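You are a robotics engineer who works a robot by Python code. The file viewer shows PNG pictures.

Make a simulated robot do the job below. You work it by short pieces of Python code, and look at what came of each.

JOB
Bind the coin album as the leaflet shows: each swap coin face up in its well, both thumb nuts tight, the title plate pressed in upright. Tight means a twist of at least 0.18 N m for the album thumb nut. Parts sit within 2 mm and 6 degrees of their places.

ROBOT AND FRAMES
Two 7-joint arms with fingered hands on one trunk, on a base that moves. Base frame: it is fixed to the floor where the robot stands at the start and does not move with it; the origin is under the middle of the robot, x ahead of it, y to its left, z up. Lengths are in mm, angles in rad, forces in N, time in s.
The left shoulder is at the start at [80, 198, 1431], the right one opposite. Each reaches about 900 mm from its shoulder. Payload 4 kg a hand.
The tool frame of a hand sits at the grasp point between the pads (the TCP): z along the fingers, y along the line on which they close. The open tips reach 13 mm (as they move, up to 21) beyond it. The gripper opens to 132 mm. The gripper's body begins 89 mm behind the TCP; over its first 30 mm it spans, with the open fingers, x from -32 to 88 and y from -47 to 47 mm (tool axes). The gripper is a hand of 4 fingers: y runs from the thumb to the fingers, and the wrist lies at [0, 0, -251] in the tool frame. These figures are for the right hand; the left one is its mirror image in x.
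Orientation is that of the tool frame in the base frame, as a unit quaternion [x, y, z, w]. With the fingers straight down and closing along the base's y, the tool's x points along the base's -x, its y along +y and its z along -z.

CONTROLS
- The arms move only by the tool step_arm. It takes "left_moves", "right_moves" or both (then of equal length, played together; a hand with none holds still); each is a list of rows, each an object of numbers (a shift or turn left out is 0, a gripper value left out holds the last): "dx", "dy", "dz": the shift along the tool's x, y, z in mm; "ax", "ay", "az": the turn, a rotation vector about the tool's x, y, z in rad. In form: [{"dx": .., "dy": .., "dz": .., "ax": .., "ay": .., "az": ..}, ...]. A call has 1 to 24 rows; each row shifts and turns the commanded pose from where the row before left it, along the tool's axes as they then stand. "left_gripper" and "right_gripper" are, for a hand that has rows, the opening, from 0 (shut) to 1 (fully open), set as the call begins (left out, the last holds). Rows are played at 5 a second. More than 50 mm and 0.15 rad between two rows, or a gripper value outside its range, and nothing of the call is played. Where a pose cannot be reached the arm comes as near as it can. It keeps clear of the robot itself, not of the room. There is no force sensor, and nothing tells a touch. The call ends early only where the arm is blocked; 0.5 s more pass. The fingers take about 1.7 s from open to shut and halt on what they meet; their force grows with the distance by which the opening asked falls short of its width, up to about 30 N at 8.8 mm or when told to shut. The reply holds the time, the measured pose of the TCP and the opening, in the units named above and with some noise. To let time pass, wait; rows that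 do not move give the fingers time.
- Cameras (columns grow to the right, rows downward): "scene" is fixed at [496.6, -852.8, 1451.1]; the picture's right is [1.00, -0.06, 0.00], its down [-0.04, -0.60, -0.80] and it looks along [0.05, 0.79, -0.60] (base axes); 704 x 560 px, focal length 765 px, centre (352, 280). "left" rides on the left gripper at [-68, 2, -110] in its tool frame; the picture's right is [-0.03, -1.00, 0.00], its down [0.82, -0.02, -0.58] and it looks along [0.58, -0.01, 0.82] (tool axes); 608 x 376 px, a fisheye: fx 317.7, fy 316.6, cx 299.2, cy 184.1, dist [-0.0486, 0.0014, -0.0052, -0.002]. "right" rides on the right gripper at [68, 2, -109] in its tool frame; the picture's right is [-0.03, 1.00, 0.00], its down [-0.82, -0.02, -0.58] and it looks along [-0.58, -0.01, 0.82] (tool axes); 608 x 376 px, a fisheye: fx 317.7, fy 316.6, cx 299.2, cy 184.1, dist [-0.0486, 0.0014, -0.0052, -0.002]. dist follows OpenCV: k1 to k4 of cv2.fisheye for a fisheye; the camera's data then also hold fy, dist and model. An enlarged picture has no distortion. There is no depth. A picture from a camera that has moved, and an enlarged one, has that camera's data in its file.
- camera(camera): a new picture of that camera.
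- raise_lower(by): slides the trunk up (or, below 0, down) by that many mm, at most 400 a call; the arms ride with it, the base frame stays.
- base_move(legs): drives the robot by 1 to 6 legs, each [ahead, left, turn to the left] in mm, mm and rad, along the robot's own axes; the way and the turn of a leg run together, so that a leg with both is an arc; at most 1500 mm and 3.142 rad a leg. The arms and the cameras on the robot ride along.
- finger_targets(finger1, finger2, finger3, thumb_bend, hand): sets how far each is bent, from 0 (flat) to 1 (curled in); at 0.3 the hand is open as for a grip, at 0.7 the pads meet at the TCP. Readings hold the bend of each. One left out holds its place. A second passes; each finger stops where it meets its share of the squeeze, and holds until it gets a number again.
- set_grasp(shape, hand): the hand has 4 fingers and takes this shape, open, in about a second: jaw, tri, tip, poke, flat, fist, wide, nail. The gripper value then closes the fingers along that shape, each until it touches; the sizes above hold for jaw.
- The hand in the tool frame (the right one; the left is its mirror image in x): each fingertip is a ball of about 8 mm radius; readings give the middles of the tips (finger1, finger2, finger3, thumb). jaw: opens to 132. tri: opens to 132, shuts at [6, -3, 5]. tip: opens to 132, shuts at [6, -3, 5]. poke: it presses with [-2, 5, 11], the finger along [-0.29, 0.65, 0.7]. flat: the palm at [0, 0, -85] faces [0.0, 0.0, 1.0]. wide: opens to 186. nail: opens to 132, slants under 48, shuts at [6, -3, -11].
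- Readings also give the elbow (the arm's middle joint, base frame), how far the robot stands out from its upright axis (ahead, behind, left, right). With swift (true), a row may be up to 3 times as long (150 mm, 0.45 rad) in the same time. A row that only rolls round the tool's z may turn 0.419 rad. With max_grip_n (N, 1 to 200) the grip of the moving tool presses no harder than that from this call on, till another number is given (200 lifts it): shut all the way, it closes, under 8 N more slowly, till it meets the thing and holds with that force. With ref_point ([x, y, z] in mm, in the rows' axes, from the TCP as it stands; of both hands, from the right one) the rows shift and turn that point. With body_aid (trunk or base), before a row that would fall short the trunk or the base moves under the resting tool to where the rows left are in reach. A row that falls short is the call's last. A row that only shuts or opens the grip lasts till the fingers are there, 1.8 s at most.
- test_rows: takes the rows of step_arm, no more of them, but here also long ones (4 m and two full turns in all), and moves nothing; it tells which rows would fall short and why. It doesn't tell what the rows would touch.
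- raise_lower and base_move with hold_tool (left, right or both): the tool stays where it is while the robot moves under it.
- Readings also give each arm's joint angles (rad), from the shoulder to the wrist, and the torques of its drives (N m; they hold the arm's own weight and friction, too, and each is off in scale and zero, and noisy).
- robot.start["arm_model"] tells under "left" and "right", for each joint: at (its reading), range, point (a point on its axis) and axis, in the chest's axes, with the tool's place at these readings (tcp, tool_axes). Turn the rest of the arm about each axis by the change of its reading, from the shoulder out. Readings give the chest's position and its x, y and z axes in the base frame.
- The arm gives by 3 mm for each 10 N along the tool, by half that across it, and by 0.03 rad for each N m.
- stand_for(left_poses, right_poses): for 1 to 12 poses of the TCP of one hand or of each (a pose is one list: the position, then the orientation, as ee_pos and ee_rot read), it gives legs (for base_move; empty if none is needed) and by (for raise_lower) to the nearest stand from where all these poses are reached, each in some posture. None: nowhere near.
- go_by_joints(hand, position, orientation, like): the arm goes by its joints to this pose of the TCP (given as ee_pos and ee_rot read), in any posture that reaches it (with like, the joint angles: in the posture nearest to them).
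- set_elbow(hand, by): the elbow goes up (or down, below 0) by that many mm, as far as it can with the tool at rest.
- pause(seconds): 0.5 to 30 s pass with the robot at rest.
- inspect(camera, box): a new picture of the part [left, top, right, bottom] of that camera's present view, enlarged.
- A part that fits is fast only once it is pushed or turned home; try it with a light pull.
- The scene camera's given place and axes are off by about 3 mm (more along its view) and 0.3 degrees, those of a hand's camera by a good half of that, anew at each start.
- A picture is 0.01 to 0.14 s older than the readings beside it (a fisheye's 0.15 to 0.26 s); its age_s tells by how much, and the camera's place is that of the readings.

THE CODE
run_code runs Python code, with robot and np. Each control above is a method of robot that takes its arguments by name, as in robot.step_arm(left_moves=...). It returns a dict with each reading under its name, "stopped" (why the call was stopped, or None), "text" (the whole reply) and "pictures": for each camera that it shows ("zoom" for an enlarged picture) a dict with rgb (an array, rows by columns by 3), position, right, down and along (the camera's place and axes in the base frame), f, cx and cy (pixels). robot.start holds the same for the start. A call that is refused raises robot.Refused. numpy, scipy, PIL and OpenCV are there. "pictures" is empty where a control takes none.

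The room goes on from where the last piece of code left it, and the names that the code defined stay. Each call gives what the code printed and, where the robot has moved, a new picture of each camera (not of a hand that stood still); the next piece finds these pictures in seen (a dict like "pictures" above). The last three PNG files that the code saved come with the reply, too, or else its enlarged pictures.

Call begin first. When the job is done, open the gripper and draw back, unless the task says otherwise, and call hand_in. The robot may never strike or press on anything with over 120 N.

Request:
begin()

```text
The code runs in /workdir/runs/start0.
clock: 0.0
left_ee_pos: [383.6, 60.7, 1003.4]
left_ee_rot: [-0.001, 1.0, 0.0, -0.001]
left_gripper_width: 132.0
left_shape: jaw
left_bend: [0.3, 0.3, 0.3, 0.3]
left_fingertips: [[-18.0, 73.7, 4.9], [18.6, 74.1, 4.8], [18.1, -74.6, 4.7], [-17.5, -74.0, 4.8]]
left_joint angles: [-0.424, -0.534, 1.126, 1.389, 2.063, 2.616, -2.225]
left_joint torques: [0.01, 6.36, 11.53, 5.82, 0.01, -0.05, 0.03]
left_elbow: [115.6, 181.2, 1164.5]
right_ee_pos: [369.8, -271.8, 1002.6]
right_ee_rot: [-0.001, 1.0, 0.0, -0.001]
right_gripper_width: 132.1
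right_shape: jaw
right_bend: [0.3, 0.3, 0.3, 0.3]
right_fingertips: [[18.2, 74.2, 5.3], [-17.9, 73.9, 4.7], [-17.3, -73.9, 4.8], [18.0, -74.6, 5.4]]
right_joint angles: [0.253, -0.703, 1.196, 1.473, 2.096, 2.578, 0.272]
right_joint torques: [0.95, 3.63, 10.93, 6.32, -0.05, -0.03, -0.31]
right_elbow: [81.6, -194.3, 1174.8]
trunk travel left (down, up): [-840.0, 0.0]
robot x, y, heading: [4.5, 0.0, -0.004]
stands out: [479.0, 275.0, 306.0, 355.0]
chest position: [1.8, -1.2, 1431.5]
chest axes: [[1.0, 0.0, -0.0011], [0.0, 1.0, 0.0004], [0.0011, -0.0004, 1.0]]
at 0 s; pictures: scene, right, left
```

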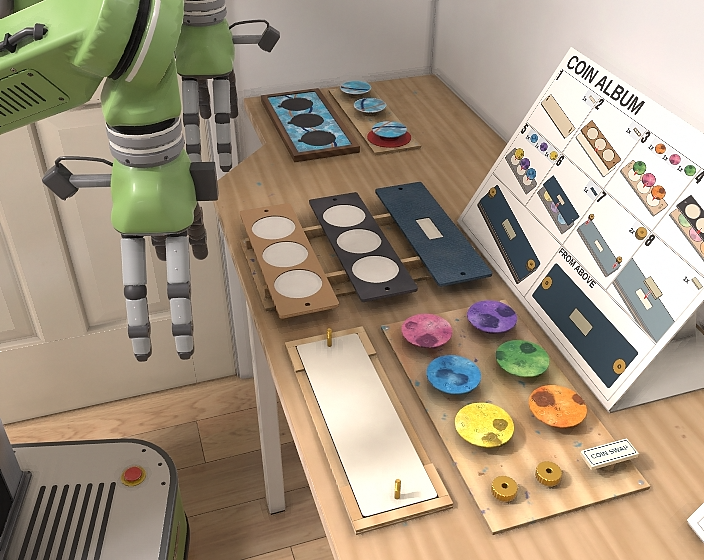

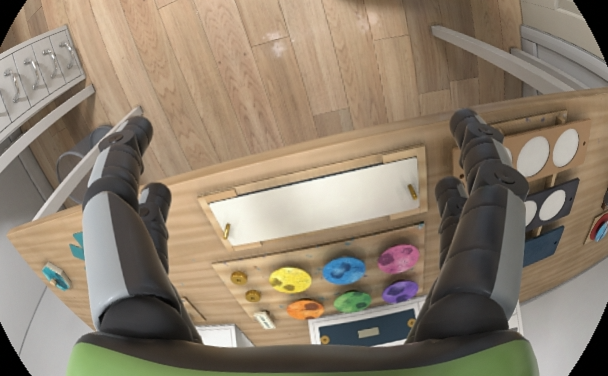

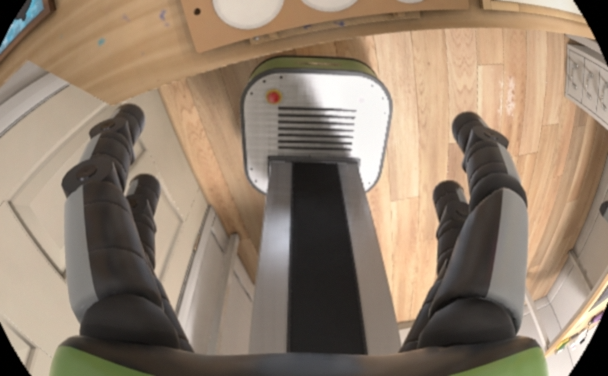

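```python
from PIL import Image
import time
def save(p,name,scale=1):
    im=Image.fromarray(np.asarray(p['rgb']).astype('uint8'))
    if scale!=1: im=im.resize((int(im.width*scale),int(im.height*scale)),Image.LANCZOS)
    im.save(name)
print(robot.start.keys())
print(robot.start['arm_model'])
for k,p in robot.start['pictures'].items():
    print(k,{a:b for a,b in p.items() if a!='rgb'})
r=robot.inspect(camera='scene',box=[450,40,704,290])
print(r['text']); save(r['pictures']['zoom'],'a.png')
r=robot.inspect(camera='scene',box=[450,190,704,420]); save(r['pictures']['zoom'],'b.png')
r=robot.inspect(camera='scene',box=[370,280,670,545]); save(r['pictures']['zoom'],'c.png')
print({a:b for a,b in r['pictures']['zoom'].items() if a!='rgb'})
```

```text
dict_keys(['stopped', 'text', 'clock', 'left_ee_pos', 'left_ee_rot', 'left_gripper_width', 'left_shape', 'left_bend', 'left_fingertips', 'left_joint angles', 'left_joint torques', 'left_elbow', 'right_ee_pos', 'right_ee_rot', 'right_gripper_width', 'right_shape', 'right_bend', 'right_fingertips', 'right_joint angles', 'right_joint torques', 'right_elbow', 'trunk travel left (down, up)', 'robot x, y, heading', 'stands out', 'chest position', 'chest axes', 'pictures', 'arm_model'])
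{'left': {'at': [-0.42412, -0.53477, 1.12626, 1.38981, 2.06368, 2.61677, -2.2246], 'range': [[-1.8675, 1.8675], [-1.15192, 2.16421], [-0.45379, 1.65806], [0.03491, 2.56563], [-2.86234, 2.86234], [-2.86234, 2.86234], [-3.00197, 3.00197]], 'point': [[78.3, 198.1, 100.2], [78.4, 198.1, 0.2], [0.6, 233.2, -144.4], [113.3, 182.4, -263.6], [208.0, 139.6, -257.6], [381.3, 61.4, -174.6], [381.4, 61.3, -244.6]], 'axis': [[-0.0011, 0.0004, 1.0], [-0.4115, -0.9114, -0.0001], [-0.4115, -0.9114, -0.0001], [-0.4115, -0.9114, -0.0001], [-0.8353, 0.3772, -0.3999], [-0.5273, 0.6875, 0.4992], [-0.0012, 0.0005, 1.0]], 'slides': [False, False, False, False, False, False, False], 'tcp': [381.6, 61.2, -426.0], 'tool_axes': [[-1.0, -0.0001, -0.0012], [-0.0001, 1.0, -0.0005], [0.0012, -0.0005, -1.0]]}, 'right': {'at': [0.25307, -0.70354, 1.1952, 1.47288, 2.09544, 2.57803, 0.27157], 'range': [[-1.8675, 1.8675], [-1.15192, 2.16421], [-0.45379, 1.65806], [0.03491, 2.56563], [-2.86234, 2.86234], [-2.86234, 2.86234], [-3.00197, 3.00197]], 'point': [[78.3, -197.0, 100.3], [78.4, -197.0, 0.3], [-26.6, -169.8, -127.9], [81.0, -197.7, -258.8], [181.7, -223.7, -254.5], [367.1, -271.7, -174.7], [367.2, -271.7, -244.7]], 'axis': [[0.0011, -0.0004, -1.0], [-0.2504, -0.9682, 0.0001], [-0.2504, -0.9682, 0.0001], [-0.2504, -0.9682, 0.0001], [0.8936, -0.2311, 0.3848], [0.8347, 0.2321, -0.4993], [0.0011, -0.0004, -1.0]], 'slides': [False, False, False, False, False, False, False], 'tcp': [367.4, -271.8, -426.0], 'tool_axes': [[-1.0, -0.0001, -0.0011], [-0.0001, 1.0, -0.0004], [0.0011, -0.0004, -1.0]]}}
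scene {'position': array([ 496.6, -852.8, 1451.1]), 'right': array([ 0.998 , -0.0636,  0.    ]), 'down': array([-0.0385, -0.6036, -0.7964]), 'along': array([ 0.0506,  0.7948, -0.6048]), 'f': 765.2, 'cx': 352.0, 'cy': 280.0, 'age_s': 0.096}
right {'position': array([ 301.3, -271.2, 1113.2]), 'right': array([2.600e-02, 9.997e-01, 6.000e-04]), 'down': array([ 0.817 , -0.0215,  0.5763]), 'along': array([ 0.5761, -0.0145, -0.8173]), 'f': 317.7, 'cx': 299.2, 'cy': 184.1, 'fy': 316.6, 'dist': array([-0.0486,  0.0014, -0.0052, -0.002 ]), 'model': 'fisheye', 'age_s': 0.184}
left {'position': array([ 452.8,   61.8, 1111.7]), 'right': array([ 2.560e-02, -9.997e-01,  9.000e-04]), 'down': array([-0.8166, -0.0204,  0.5769]), 'along': array([-0.5767, -0.0156, -0.8168]), 'f': 317.7, 'cx': 299.2, 'cy': 184.1, 'fy': 316.6, 'dist': array([-0.0486,  0.0014, -0.0052, -0.002 ]), 'model': 'fisheye', 'age_s': 0.194}
2.24 times; it has an f, cx and cy of its own
{'position': array([ 496.6, -852.8, 1451.1]), 'right': array([ 0.998 , -0.0636,  0.    ]), 'down': array([-0.0385, -0.6036, -0.7964]), 'along': array([ 0.0506,  0.7948, -0.6048]), 'f': 1617.1, 'cx': -3.0, 'cy': 0.0, 'age_s': 0.096}
at 0 s; pictures: a.png, b.png, c.png
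```

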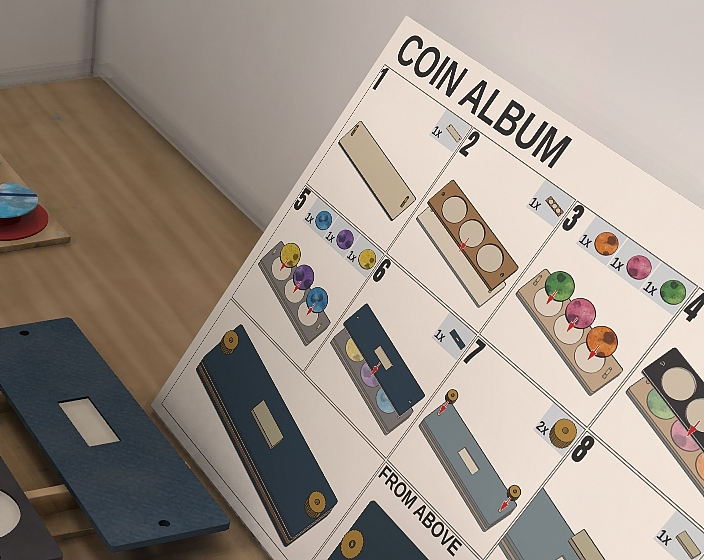

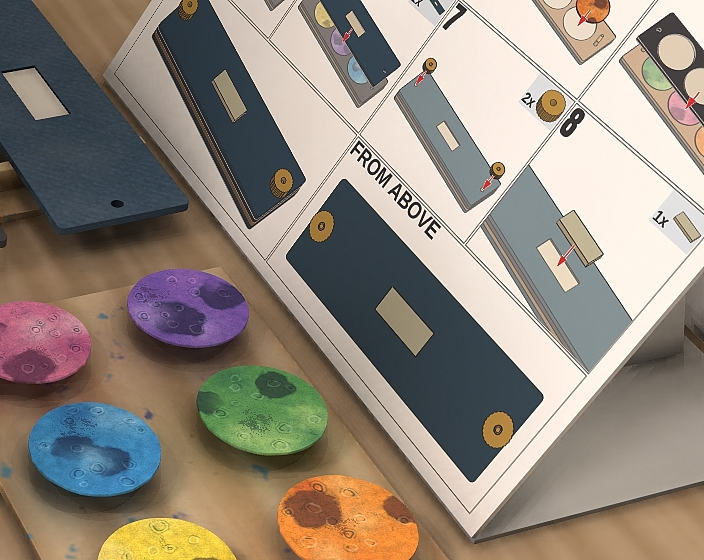

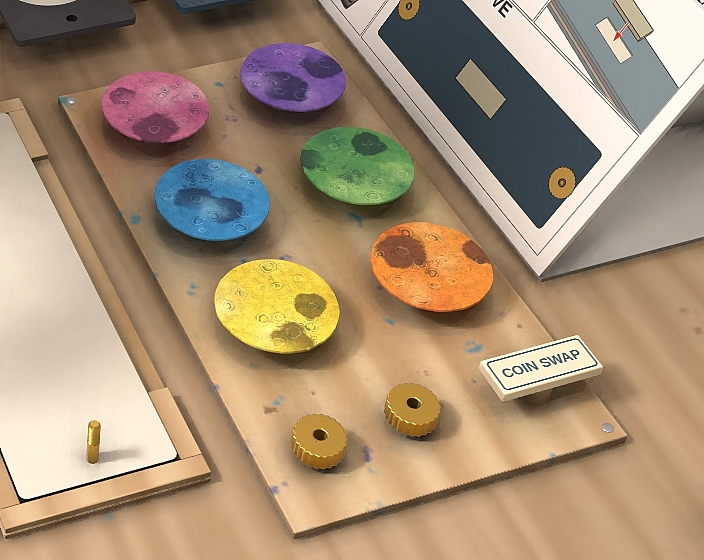

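```python
def zoom(cam,box,name):
    r=robot.inspect(camera=cam,box=box); p=r['pictures']['zoom']; save(p,name); return p
Z={}
Z['a']=zoom('scene',[230,170,500,330],'a.png')
Z['b']=zoom('scene',[270,315,470,540],'b.png')
Z['c']=zoom('scene',[584,110,704,240],'c.png')
```

```text
at 0 s; pictures: a.png, b.png, c.png
```

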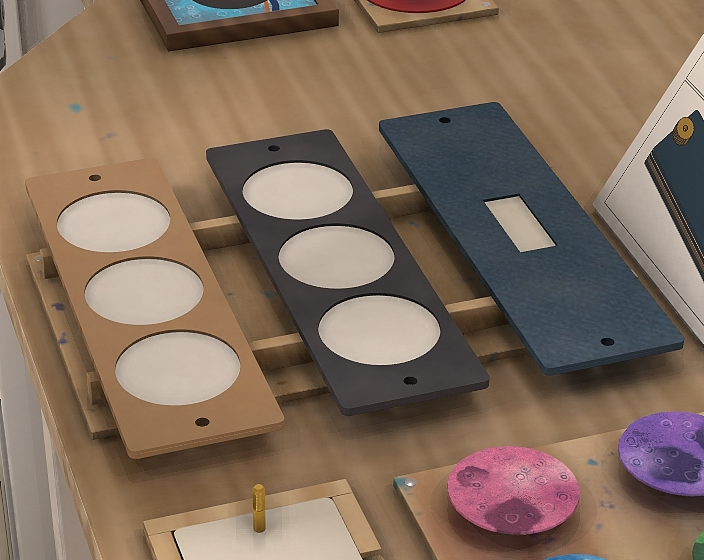

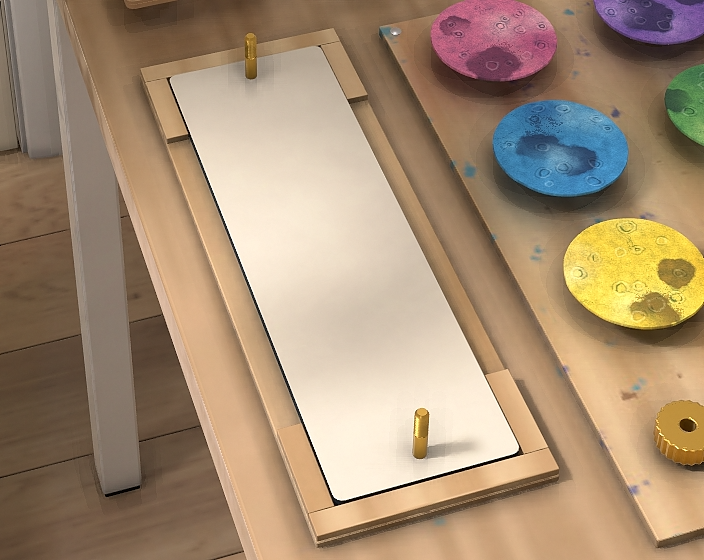

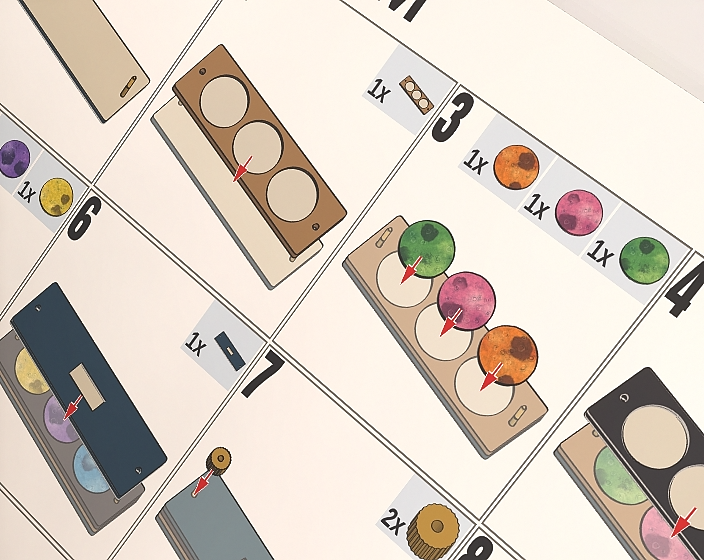

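```python
Z['d']=zoom('scene',[480,110,610,240],'a.png')
Z['e']=zoom('scene',[240,60,440,180],'b.png')
Z['f']=zoom('scene',[570,210,704,350],'c.png')
```

```text
at 0 s; pictures: a.png, b.png, c.png
```

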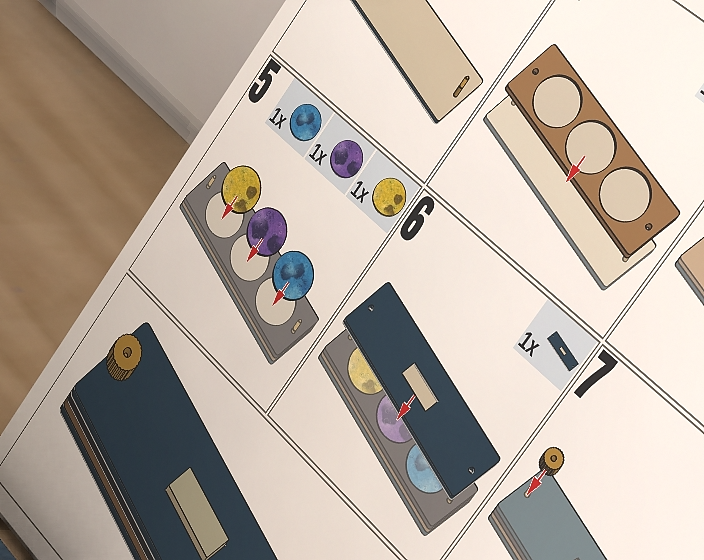

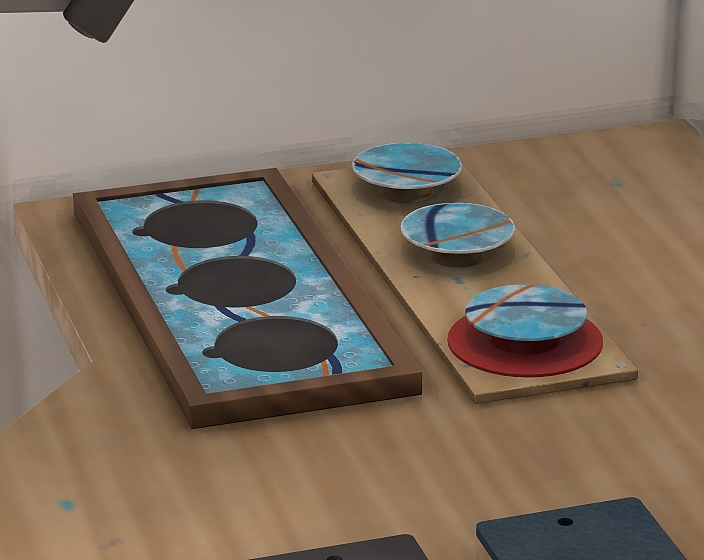

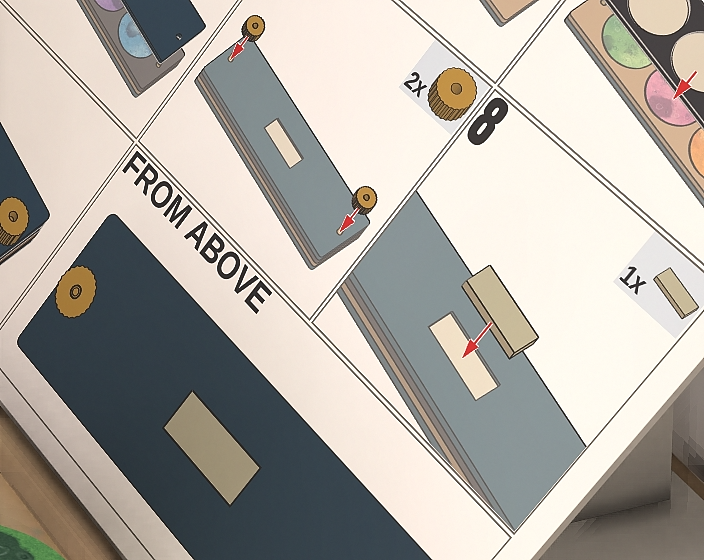

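```python
import cv2
from scipy.spatial.transform import Rotation as Rot
from scipy.optimize import least_squares
np.set_printoptions(precision=2,suppress=True,linewidth=160)
def ray(p,u,v):
    x=(u-p['cx'])/p['f']; y=(v-p['cy'])/p.get('fy',p['f'])
    if p.get('model')=='fisheye':
        td=np.hypot(x,y); k=p['dist']; t=td
        for i in range(20):
            f=t*(1+k[0]*t**2+k[1]*t**4+k[2]*t**6+k[3]*t**8)-td
            df=1+3*k[0]*t**2+5*k[1]*t**4+7*k[2]*t**6+9*k[3]*t**8
            t-=f/df
        s=np.sin(t)/td if td>1e-9 else 1
        d=np.array([x*s,y*s,np.cos(t)])
    else: d=np.array([x,y,1.])
    D=d[0]*np.array(p['right'])+d[1]*np.array(p['down'])+d[2]*np.array(p['along'])
    return np.array(p['position'],float),D/np.linalg.norm(D)
def proj(p,X):
    X=np.asarray(X,float); d=X-np.array(p['position'])
    x=d@np.array(p['right']); y=d@np.array(p['down']); z=d@np.array(p['along'])
    if p.get('model')=='fisheye':
        r=np.hypot(x,y); t=np.arctan2(r,z); k=p['dist']
        td=t*(1+k[0]*t**2+k[1]*t**4+k[2]*t**6+k[3]*t**8)
        s=td/np.maximum(r,1e-9)
        return np.stack([p['cx']+p['f']*x*s,p['cy']+p['fy']*y*s],-1)
    return np.stack([p['cx']+p['f']*x/z,p['cy']+p.get('fy',p['f'])*y/z],-1)
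def onz(p,u,v,z):
    o,d=ray(p,u,v); return o+d*(z-o[2])/d[2]
def tri(obs):
    A=np.zeros((3,3)); b=np.zeros(3); rs=[]
    for p,u,v in obs:
        o,d=ray(p,u,v); M=np.eye(3)-np.outer(d,d); A+=M; b+=M@o; rs.append((M,o))
    X=np.linalg.solve(A,b)
    return X,[round(float(np.linalg.norm(M@(X-o))),2) for M,o in rs]
Z['r1']=zoom('right',[190,140,440,350],'a.png')
Z['r2']=zoom('right',[190,200,330,340],'b.png')
Z['r3']=zoom('right',[440,100,608,280],'c.png')
for k in ['r1','b']: print({a:b for a,b in Z[k].items() if a!='rgb'})
```

```text
{'position': array([ 301.3, -271.2, 1113.2]), 'right': array([0.03, 1.  , 0.  ]), 'down': array([ 0.82, -0.02,  0.58]), 'along': array([ 0.58, -0.01, -0.82]), 'f': 636.2, 'cx': 259.4, 'cy': 146.2, 'age_s': 0.184}
{'position': array([ 496.6, -852.8, 1451.1]), 'right': array([ 1.  , -0.06,  0.  ]), 'down': array([-0.04, -0.6 , -0.8 ]), 'along': array([ 0.05,  0.79, -0.6 ]), 'f': 1904.5, 'cx': 307.2, 'cy': -87.1, 'age_s': 0.096}
at 0 s; pictures: a.png, b.png, c.png
```

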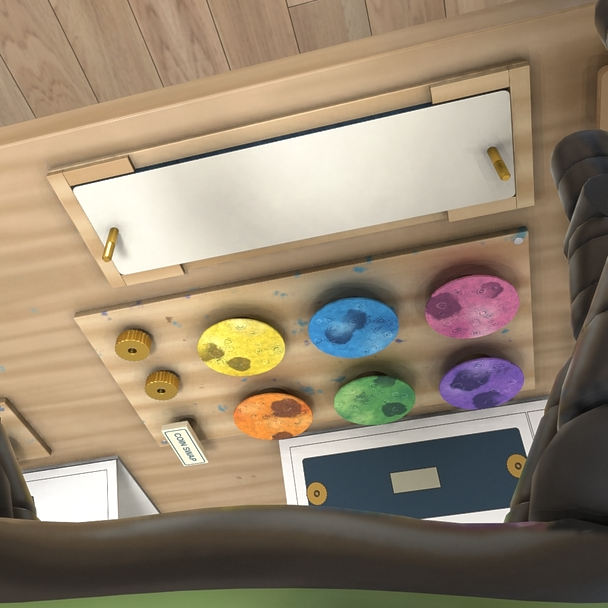

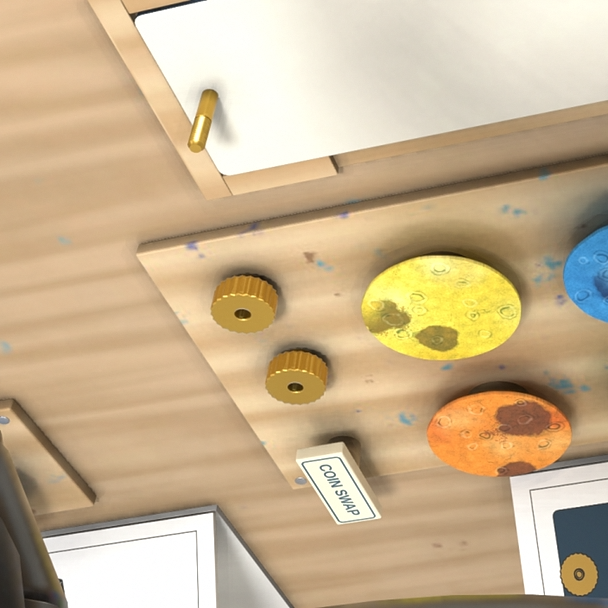

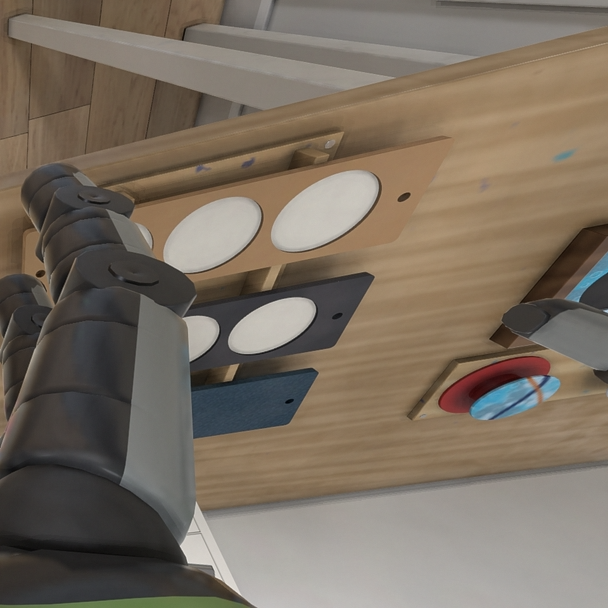

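```python
S0=robot.start['pictures']['scene']; R0=robot.start['pictures']['right']; L0=robot.start['pictures']['left']
Z['coins']=zoom('scene',[370,280,670,545],'c.png')
print('postR top',tri([(Z['b'],421,411),(Z['r2'],196,146)]))
print('postR base',tri([(Z['b'],420,456),(Z['r2'],210,94)]))
print('postL top',tri([(Z['b'],250,36),(Z['r1'],504,176)]))
print('postL base',tri([(Z['b'],251,76),(Z['r1'],492,150)]))
C=Z['coins']
print('nut1',tri([(C,320,435),(Z['r2'],243,314)]))
print('nut2',tri([(C,414,403),(Z['r2'],295,387)]))
print('yellow',tri([(C,277,305),(Z['r2'],441,307)]))
print('orange',tri([(C,432,266),(Z['r2'],499,434)]))
print('blue',tri([(C,212,198),(Z['r1'],353,327)]))
print('green',tri([(C,357,165),(Z['r1'],374,400)]))
print('pink',tri([(C,155,106),(Z['r1'],472,307)]))
print('purple',tri([(C,293,77),(Z['r1'],481,383)]))
print('plate',tri([(C,541,363),(Z['r2'],339,488)]))
print('board corner',tri([(C,297,534),(Z['r2'],139,250)]))
print('tan hole far',tri([(Z['a'],95,178),(Z['r3'],404,197)]))
print('tan hole near',tri([(Z['a'],202,422),(Z['r3'],40,273)]))
print('dark hole far',tri([(Z['a'],274,148),(Z['r3'],337,316)]))
print('cover hole far',tri([(Z['a'],445,120),(Z['r3'],289,401)]))
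```

```text
postR top (array([ 574.25, -371.91,  836.58]), [2.6, 2.6])
postR base (array([ 575.17, -372.75,  809.6 ]), [3.19, 3.19])
postL top (array([ 514.48, -145.77,  840.93]), [1.94, 1.94])
postL base (array([ 515.05, -144.86,  814.78]), [2.83, 2.83])
nut1 (array([ 682.65, -373.94,  821.47]), [2.45, 2.45])
nut2 (array([ 731.91, -358.67,  821.72]), [1.99, 1.99])
yellow (array([ 677.25, -294.79,  824.53]), [1.81, 1.81])
orange (array([ 764.04, -273.3 ,  824.85]), [1.74, 1.74])
blue (array([ 656.55, -216.6 ,  825.79]), [1.49, 1.49])
green (array([ 742.6 , -195.53,  825.89]), [1.5, 1.5])
pink (array([ 635.84, -139.14,  827.36]), [1.85, 1.85])
purple (array([ 722.35, -117.6 ,  826.5 ]), [1.41, 1.41])
plate (array([ 797.34, -345.18,  829.49]), [1.4, 1.4])
board corner (array([ 664.54, -415.78,  804.13]), [2.09, 2.09])
tan hole far (array([431.04, 125.94, 843.47]), [1.15, 1.15])
tan hole near (array([489.11, -87.61, 834.76]), [2.27, 2.27])
dark hole far (array([534.94, 158.02, 839.44]), [0.63, 0.63])
cover hole far (array([639.69, 187.7 , 836.89]), [0.41, 0.41])
at 0 s; pictures: c.png
```

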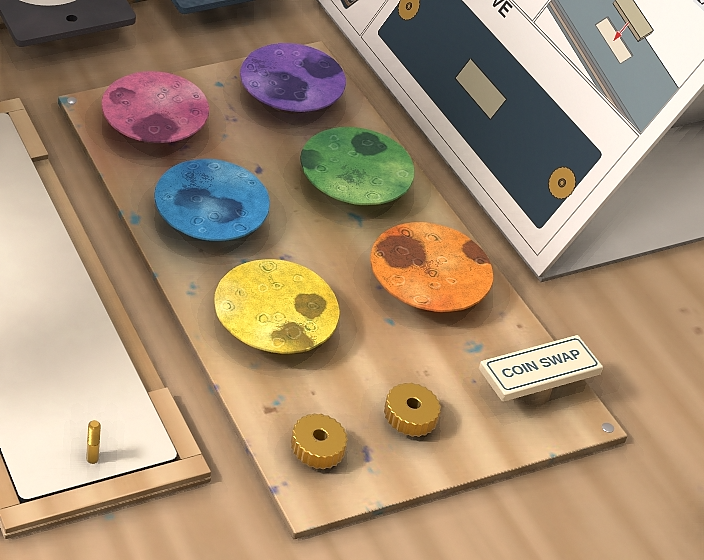

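```python
TH=np.radians(14.8)
Wv=np.array([np.cos(TH),np.sin(TH),0]); Uv=np.array([-np.sin(TH),np.cos(TH),0]); A0=np.array([545.,-258,0])
def T(w,u,z): return A0+w*Wv+u*Uv+np.array([0,0,z])
def toT(X): d=np.asarray(X)-A0; return np.array([d@Wv,d@Uv,d[2]])
print('leg foot scene',toT(onz(S0,277,514,0)))
print('leg foot right',toT(onz(R0,434,32,0)), toT(onz(R0,523,32,0)), toT(onz(R0,140,108,0)), toT(onz(R0,92,88,0)))
for uv in [(335,558),(270,380),(218,178),(262,140),(243,98),(432,76),(609,411),(461,219)]: print(uv,toT(onz(S0,*uv,800)))
for uv in [(8,235),(200,165),(400,120),(590,90)]: print('R',uv,toT(onz(R0,*uv,800)))
for uv in [(310,55),(380,80),(250,75),(392,130),(240,130)]: print('L base',uv,onz(L0,*uv,250))
print('robot',toT([0,0,0]))
AM=robot.start['arm_model']
def fk(hand,q,chest=None):
    m=AM[hand]; R=np.eye(3); t=np.zeros(3); pts=[]
    for i in range(7):
        a=np.array(m['axis'][i]); a/=np.linalg.norm(a); p=np.array(m['point'][i])
        pts.append(R@p+t)
        Ri=Rot.from_rotvec(a*(q[i]-m['at'][i])).as_matrix()
        t=t+R@(p-Ri@p); R=R@Ri
    P=R@np.array(m['tcp'])+t; Rt=R@np.array(m['tool_axes']).T
    return P,Rt,np.array(pts)
print(fk('right',robot.start['right_joint angles']))
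def qd(yaw):  # fingers down, tool turned by yaw about base z from the start orientation
    return (Rot.from_euler('z',yaw)*Rot.from_quat([0,1,0,0]))
poses=[list(T(w,u,z))+list(qd(TH+y).as_quat()) for w,u,z,y in [(0,0,830,np.pi/2),(0,290,840,np.pi/2),(208,290,840,np.pi/2),(208,290,920,np.pi/2),(222,-148,830,0),(222,-148,920,0),(0,-117,830,0),(0,117,830,0)]]
r=robot.stand_for(right_poses=poses); print(r['text'])
```

```text
leg foot scene [-26.94 482.54   0.  ]
leg foot right [ -2.05 494.05   0.  ] [ 30.25 941.71   0.  ] [ -35.55 -688.19    0.  ] [-218.18 -878.5     0.  ]
(335, 558) [ -81.25 -159.22  800.  ]
(270, 380) [-83.67  93.5  800.  ]
(218, 178) [-53.35 596.01 800.  ]
(262, 140) [ 50.02 710.44 800.  ]
(243, 98) [ 55.74 906.09 800.  ]
(432, 76) [468.42 889.49 800.  ]
(609, 411) [273.72 -78.64 800.  ]
(461, 219) [285.21 346.83 800.  ]
R (8, 235) [ -78.6  -715.55  800.  ]
R (200, 165) [ -87.5  -118.79  800.  ]
R (400, 120) [-79.35 119.5  800.  ]
R (590, 90) [-71.09 458.15 800.  ]
L base (310, 55) [275.72  27.07 250.  ]
L base (380, 80) [ 214.69 -175.61  250.  ]
L base (250, 75) [215.45 192.42 250.  ]
L base (392, 130) [  56.59 -235.69  250.  ]
L base (240, 130) [ 41.18 229.77 250.  ]
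robot [-461.01  388.66    0.  ]
(array([ 367.91, -271.78, -425.48]), array([[-1.,  0.,  0.],
       [ 0.,  1., -0.],
       [-0., -0., -1.]]), array([[  78.3 , -197.  ,  100.3 ],
       [  78.4 , -197.  ,    0.3 ],
       [ -26.53, -169.82, -127.96],
       [  81.24, -197.76, -258.71],
       [ 181.93, -223.75, -254.26],
       [ 367.22, -271.71, -174.18],
       [ 367.43, -271.7 , -244.18]]))
legs: [[150.0, -75.0, 0.0], [0.0, 0.0, 0.524]]
by: -100.0
at 0 s; pictures: scene
```

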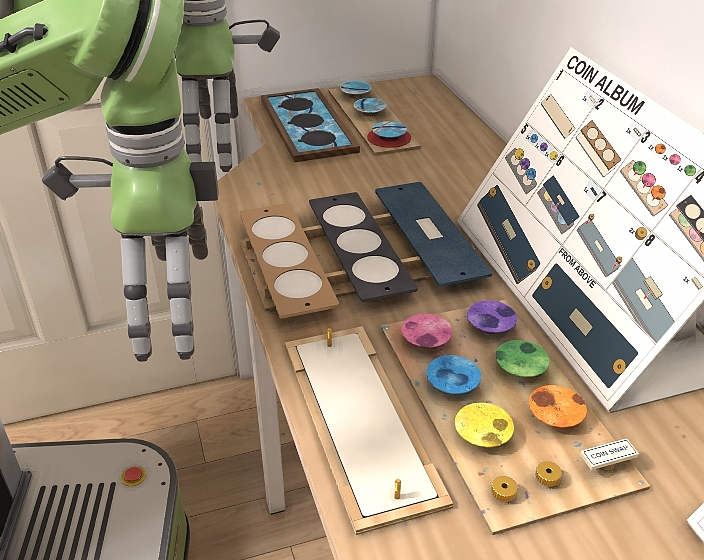

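```python
LAST={}
def upd(r):
    global LAST
    LAST=r
    if r.get('stopped'): print('STOPPED:',r['stopped'])
    return r
def show(r=None,hands=('right',)):
    r=r or LAST
    for h in hands:
        P=np.array(r[h+'_ee_pos']); R=Rot.from_quat(r[h+'_ee_rot'])
        rv=(Rot.from_euler('z',-TH)*R*qd(0).inv())
        print(h,'T',toT(P),'yaw,pitch,roll',np.degrees(rv.as_euler('ZYX')),'w',r[h+'_gripper_width'],'q',np.array(r[h+'_joint angles']),'tq',np.array(r[h+'_joint torques']))
r=upd(robot.base_move(legs=[[0,0,TH+0.004],[72,-143,0]]))
print(r['text']); show(hands=('right','left'))
x,y,h=r['robot x, y, heading']; print(toT([x,y,0]))
```

```text
clock: 3.0
left_ee_pos: [462.2, 36.1, 1003.8]
left_ee_rot: [-0.13, 0.991, 0.001, -0.002]
left_gripper_width: 132.0
left_shape: jaw
left_bend: [0.3, 0.3, 0.3, 0.3]
left_fingertips: [[-18.0, 73.7, 4.9], [18.6, 74.1, 4.8], [18.1, -74.6, 4.7], [-17.5, -74.0, 4.8]]
left_joint angles: [-0.424, -0.536, 1.127, 1.389, 2.063, 2.618, -2.225]
left_joint torques: [-0.38, 5.95, 11.79, 5.99, -0.07, -0.03, 0.08]
left_elbow: [170.0, 82.0, 1164.5]
right_ee_pos: [535.8, -289.9, 1002.5]
right_ee_rot: [-0.13, 0.992, 0.0, -0.002]
right_gripper_width: 132.1
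right_shape: jaw
right_bend: [0.3, 0.3, 0.3, 0.3]
right_fingertips: [[18.2, 74.2, 5.3], [-17.9, 73.9, 4.7], [-17.3, -73.9, 4.8], [18.0, -74.6, 5.4]]
right_joint angles: [0.255, -0.705, 1.197, 1.471, 2.094, 2.58, 0.269]
right_joint torques: [1.57, 3.61, 11.25, 6.68, 0.01, -0.01, -0.32]
right_elbow: [236.9, -291.7, 1173.0]
trunk travel left (down, up): [-840.0, 0.0]
robot x, y, heading: [105.2, -120.0, 0.268]
stands out: [479.0, 275.0, 305.0, 357.0]
chest position: [109.4, -121.5, 1430.9]
chest axes: [[0.9662, 0.2576, -0.0018], [-0.2576, 0.9662, 0.0018], [0.0022, -0.0013, 1.0]]
right T [ -17.04  -28.49 1002.5 ] yaw,pitch,roll [0.13 0.23 0.03] w 132.1 q [ 0.26 -0.7   1.2   1.47  2.09  2.58  0.27] tq [ 1.57  3.61 11.25  6.68  0.01 -0.01 -0.32]
left T [  -4.93  305.49 1003.8 ] yaw,pitch,roll [0.15 0.21 0.14] w 132.0 q [-0.42 -0.54  1.13  1.39  2.06  2.62 -2.23] tq [-0.38  5.95 11.79  5.99 -0.07 -0.03  0.08]
[-389.96  245.77    0.  ]
at 3 s; pictures: scene, right, left
```

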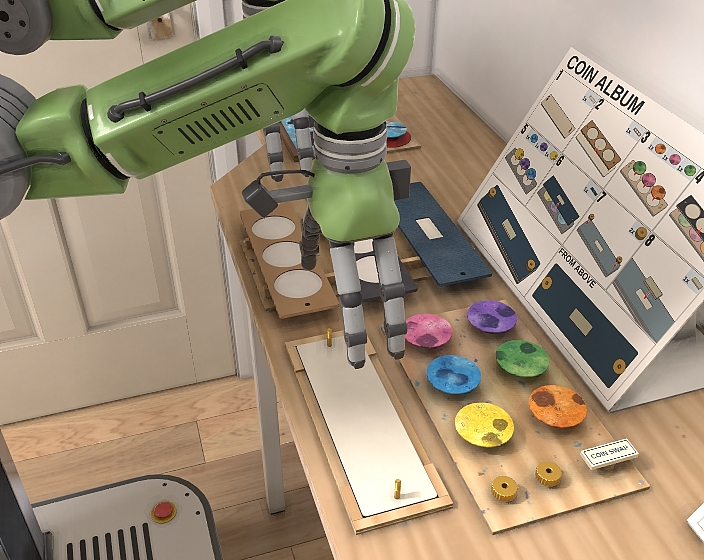

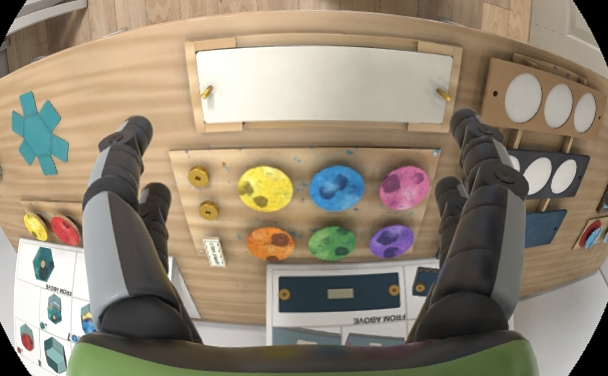

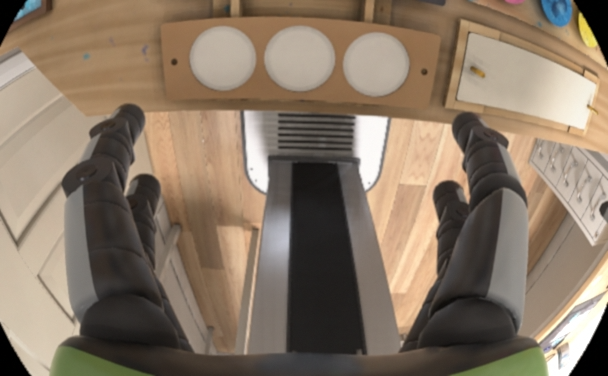

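```python
r=robot.camera(camera='right'); print(r.keys()); print(r['text'])
P=[];Q=[];TQ=[];CP=[];JJ=[]
t0=time.time()
for i in range(10):
    r=robot.pause(seconds=0.5); P.append(r['right_ee_pos']); Q.append(r['right_ee_rot']); TQ.append(r['right_joint torques']); JJ.append(r['right_joint angles'])
print(time.time()-t0)
np.set_printoptions(precision=3,suppress=True,linewidth=160)
print(np.array(P)); print(np.array(Q)); print(np.std(TQ,0)); print(np.std(JJ,0))
t0=time.time()
for i in range(6):
    r=robot.camera(camera='right'); p=r['pictures']['right']; print(p['position'],np.round(p['right'],4).tolist(),np.round(p['along'],4).tolist(), r.get('clock'))
print(time.time()-t0)
```

```text
dict_keys(['stopped', 'text', 'taken', 'pictures'])
taken
3.365152597427368
[[ 533.5 -288.1 1002.8]
 [ 532.6 -287.6 1003.9]
 [ 532.8 -287.8 1003.8]
 [ 532.9 -287.9 1003.8]
 [ 532.8 -287.8 1003.8]
 [ 532.8 -287.8 1003.8]
 [ 532.8 -287.9 1003.8]
 [ 532.8 -287.9 1003.8]
 [ 532.8 -287.9 1003.8]
 [ 532.8 -287.8 1003.8]]
[[-0.13   0.992 -0.001 -0.001]
 [-0.13   0.992 -0.001 -0.001]
 [-0.13   0.992 -0.001 -0.001]
 [-0.13   0.992 -0.001 -0.001]
 [-0.13   0.992 -0.001 -0.001]
 [-0.13   0.992 -0.001 -0.001]
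 [-0.13   0.992 -0.001 -0.001]
 [-0.13   0.992 -0.001 -0.001]
 [-0.13   0.992 -0.001 -0.001]
 [-0.13   0.992 -0.001 -0.001]]
[0.082 0.247 0.192 0.132 0.031 0.023 0.025]
[0. 0. 0. 0. 0. 0. 0.]
[ 467.1 -305.2 1113.4] [-0.2329, 0.9725, 0.0019] [0.5599, 0.1356, -0.8174] None
[ 467.1 -305.2 1113.4] [-0.2329, 0.9725, 0.0019] [0.5599, 0.1356, -0.8174] None
[ 467.1 -305.2 1113.4] [-0.2329, 0.9725, 0.0019] [0.5599, 0.1356, -0.8174] None
[ 467.1 -305.2 1113.4] [-0.2329, 0.9725, 0.0019] [0.5599, 0.1356, -0.8174] None
[ 467.1 -305.2 1113.4] [-0.2329, 0.9725, 0.0019] [0.5599, 0.1356, -0.8174] None
[ 467.1 -305.2 1113.4] [-0.2329, 0.9725, 0.0019] [0.5599, 0.1356, -0.8174] None
6.639450788497925
at 8 s; pictures: scene
```

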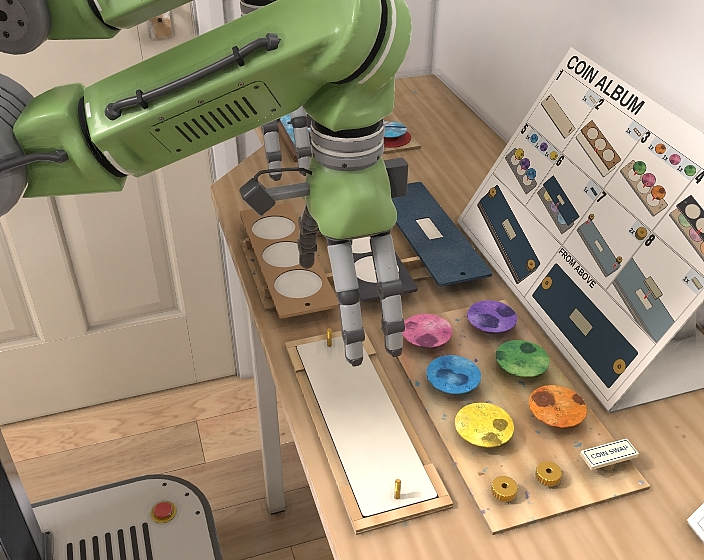

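```python
def pose(hand='right',r=None):
    r=r or LAST
    return np.array(r[hand+'_ee_pos'],float),Rot.from_quat(r[hand+'_ee_rot'])
def ori(yaw=0,pitch=0,roll=0):
    # degrees, in the table frame (w,u,z): yaw about z, then pitch about u', roll about w'
    return Rot.from_euler('z',TH)*Rot.from_euler('ZYX',np.radians([yaw,pitch,roll]))*qd(0)
def mkrows(P0,R0,P1,R1,step=40,astep=0.13,n=None):
    rv=(R0.inv()*R1).as_rotvec()
    if n is None: n=max(1,int(np.ceil(np.linalg.norm(P1-P0)/step)),int(np.ceil(np.linalg.norm(rv)/astep)))
    rows=[]
    for i in range(n):
        Ri=R0*Rot.from_rotvec(rv*i/n)
        d=Ri.inv().apply((P1-P0)/n); a=rv/n
        rows.append(dict(dx=float(d[0]),dy=float(d[1]),dz=float(d[2]),ax=float(a[0]),ay=float(a[1]),az=float(a[2])))
    return rows
def play(hand,rows,grip=None,**kw):
    r=None
    for i in range(0,len(rows),24):
        a={hand+'_moves':rows[i:i+24]}
        if grip is not None: a[hand+'_gripper']=grip
        a.update(kw)
        r=upd(robot.step_arm(**a))
        if r.get('stopped'): print(r['text'][:400]); break
    return r
def go(P1,R1=None,hand='right',step=40,astep=0.13,grip=None,fine=0,**kw):
    P0,R0=pose(hand)
    if R1 is None: R1=R0
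    r=play(hand,mkrows(P0,R0,np.asarray(P1,float),R1,step,astep),grip,**kw)
    for k in range(fine):
        if r.get('stopped'): break
        P0,R0=pose(hand)
        if np.linalg.norm(P0-P1)<0.25 and (R0.inv()*R1).magnitude()<0.003: break
        r=play(hand,mkrows(P0,R0,np.asarray(P1,float),R1,step,astep))
    return r
def rel(dw=0,du=0,dz=0,hand='right',step=20,grip=None,yaw=0,**kw):
    P0,R0=pose(hand)
    return play(hand,mkrows(P0,R0,P0+dw*Wv+du*Uv+np.array([0,0,dz]),Rot.from_euler('z',np.radians(yaw))*R0,step),grip,**kw)
def wait(s=0.5): return upd(robot.pause(seconds=s))
def test(P1,R1,hand='right'):
    P0,R0=pose(hand)
    rows=mkrows(P0,R0,np.asarray(P1,float),R1,n=6)
    r=robot.test_rows(**{hand+'_moves':rows}); print(r['text'])
wait()
test(T(60,100,1010),ori(0,-25),'right')
r=go(T(40,100,1020),ori(0,-25)); show(); print(r['text']); print(r['pictures'].keys())
```

```text
every row is in reach
right fingertips at the last pose, as now bent (base frame): [[545.0, -79.0, 998.0], [576.0, -71.0, 1014.0], [614.0, -214.0, 1013.0], [583.0, -222.0, 998.0]]
right T [  40.354   99.493 1020.2  ] yaw,pitch,roll [ -0.189 -24.555  -0.122] w 132.1 q [-0.209 -0.602  0.761  1.943  2.353  2.068  1.058] tq [ 1.39  3.18  8.97  6.64 -0.17 -0.41 -0.32]
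clock: 9.8
left_ee_pos: [461.8, 37.7, 1003.9]
left_ee_rot: [-0.13, 0.991, 0.0, -0.001]
left_gripper_width: 132.0
left_shape: jaw
left_bend: [0.3, 0.3, 0.3, 0.3]
left_fingertips: [[-18.0, 73.7, 4.9], [18.6, 74.1, 4.8], [18.1, -74.6, 4.7], [-17.5, -74.0, 4.8]]
left_joint angles: [-0.424, -0.546, 1.159, 1.377, 2.044, 2.641, -2.246]
left_joint torques: [-0.02, 6.75, 11.4, 5.71, 0.09, -0.09, 0.05]
left_elbow: [169.2, 86.6, 1164.7]
right_ee_pos: [558.6, -151.5, 1020.2]
right_ee_rot: [-0.124, 0.969, 0.026, 0.211]
right_gripper_width: 132.1
right_shape: jaw
right_bend: [0.3, 0.3, 0.3, 0.3]
right_fingertips: [[18.2, 74.2, 5.3], [-17.9, 73.9, 4.7], [-17.3, -73.9, 4.8], [18.0, -74.6, 5.4]]
right_joint angles: [-0.209, -0.602, 0.761, 1.943, 2.353, 2.068, 1.058]
right_joint torques: [1.39, 3.18, 8.97, 6.64, -0.17, -0.41, -0.32]
right_elbow: [204.5, -305.6, 1126.4]
right joints allow a turn about the tool's z of: [1.92, -4.189]
trunk travel left (down, up): [-840.0, 0.0]
robot x, y, heading: [105.1, -119.8, 0.268]
stands out: [479.0, 275.0, 308.0, 281.0]
chest position: [107.4, -120.1, 1424.4]
chest axes: [[0.9662, 0.2577, -0.001], [-0.2577, 0.9662, 0.0], [0.001, 0.0003, 1.0]]
dict_keys([])
at 10 s; pictures: scene, right
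```

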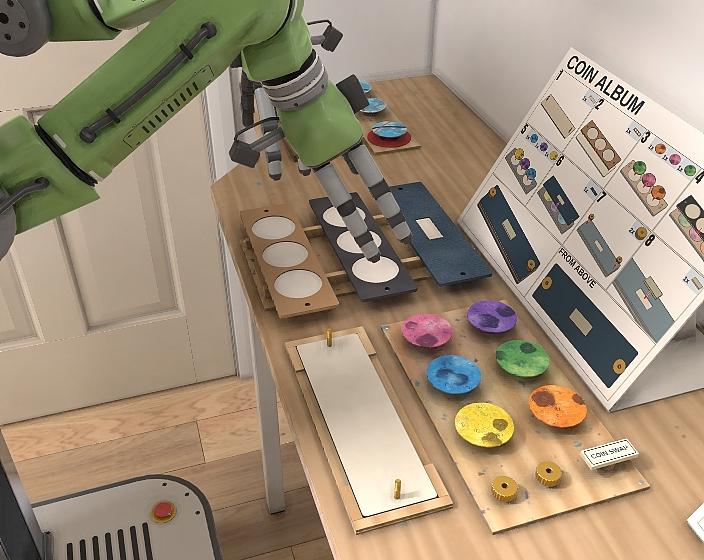

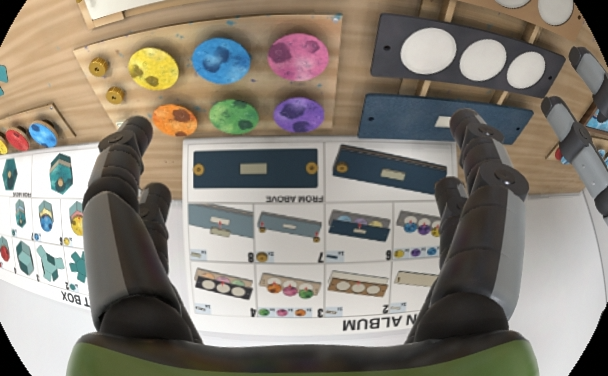

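```python
def zoomr(cam,box,name):
    r=robot.inspect(camera=cam,box=box); p=r['pictures']['zoom']
    Image.fromarray(np.ascontiguousarray(p['rgb'][::-1,::-1])).save(name); return p
Z['l1']=zoomr('right',[180,130,460,345],'a.png')
Z['l2']=zoomr('right',[250,255,335,325],'b.png')
Z['l3']=zoomr('right',[375,190,455,270],'c.png')
```

```text
at 10 s; pictures: a.png, b.png, c.png
```

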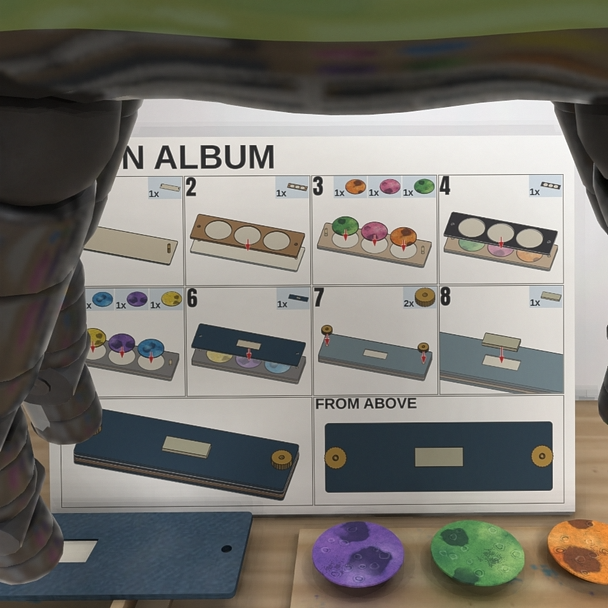

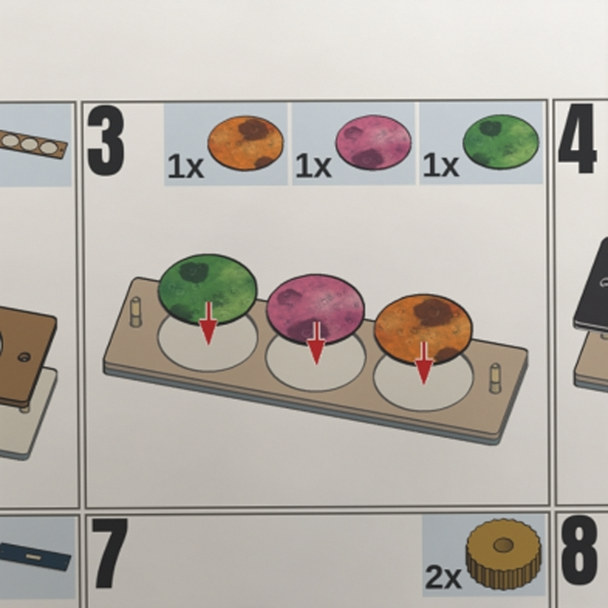

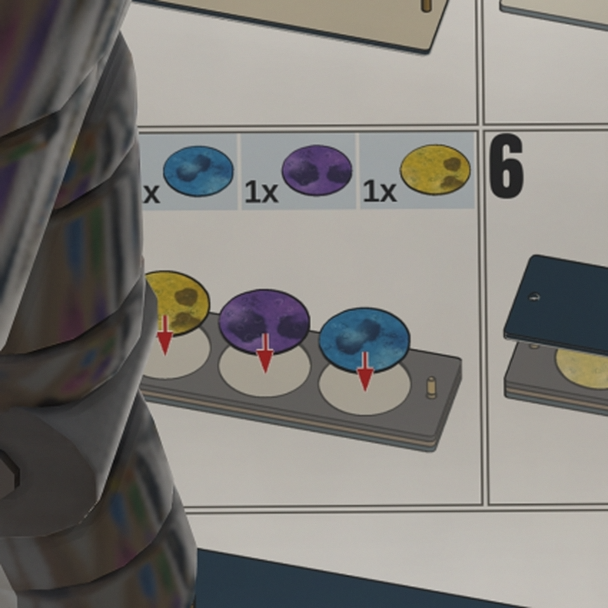

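```python
import pickle
go(T(-110,580,1020),ori(0),hand='left'); show(hands=('left',))
r=upd(robot.raise_lower(by=-60)); show(hands=('right','left')); print(r['chest position'])
def snap(cam): return robot.camera(camera=cam)['pictures'][cam]
VIEWS=[]
def view(cam='right'):
    wait(0.5)
    p=snap(cam); v=dict(cam=cam,main=p,pose=pose(cam) if cam!='scene' else None,zooms=[])
    VIEWS.append(v); return v
for (w,u,z,yaw) in [(100,0,940,0),(100,-60,920,90),(100,60,920,-90)]:
    go(T(w,u,z),ori(yaw)); show(); v=view(); save(v['main'],'v%d.png'%len(VIEWS))
```

```text
left T [ -69.33   468.866 1012.9  ] yaw,pitch,roll [ 0.018  0.015 -0.114] w 132.0 q [ 0.105 -1.004  1.314  1.632  2.138  2.529 -2.681] tq [-0.28  1.29 10.18  5.91 -0.01  0.05  0.02]
right T [ 41.545  99.695 961.2  ] yaw,pitch,roll [ -0.087 -25.159   0.013] w 132.1 q [-0.208 -0.585  0.717  1.967  2.361  2.054  1.063] tq [ 1.05  3.54  8.76  6.44 -0.07 -0.5  -0.26]
left T [-68.668 469.415 953.   ] yaw,pitch,roll [0.147 0.114 0.015] w 132.0 q [ 0.103 -1.005  1.316  1.632  2.133  2.529 -2.681] tq [ 0.14  2.31  9.77  5.54  0.1  -0.11  0.08]
[106.9, -120.5, 1367.6]
right T [ 98.475   1.598 937.8  ] yaw,pitch,roll [0.147 0.227 0.03 ] w 132.1 q [ 0.117 -0.185  0.967  1.176  2.098  2.574  0.41 ] tq [ 0.82  9.02 11.93  6.59  0.01 -0.1  -0.28]
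right T [ 99.218 -60.967 919.   ] yaw,pitch,roll [89.742 -0.14  -0.181] w 132.1 q [ 0.265 -0.229  1.134  0.913  2.313  2.286 -1.091] tq [ 0.87  9.78 12.74  6.81 -0.09 -0.04 -0.26]
right T [ 98.488  60.757 920.5  ] yaw,pitch,roll [-90.008   0.202  -0.301] w 132.1 q [-0.026 -0.012  0.557  1.457  2.014  2.677  2.042] tq [ 0.62  9.77 11.57  6.7  -0.05 -0.02 -0.35]
at 25 s; pictures: scene, right, left, v1.png, v2.png, v3.png
```

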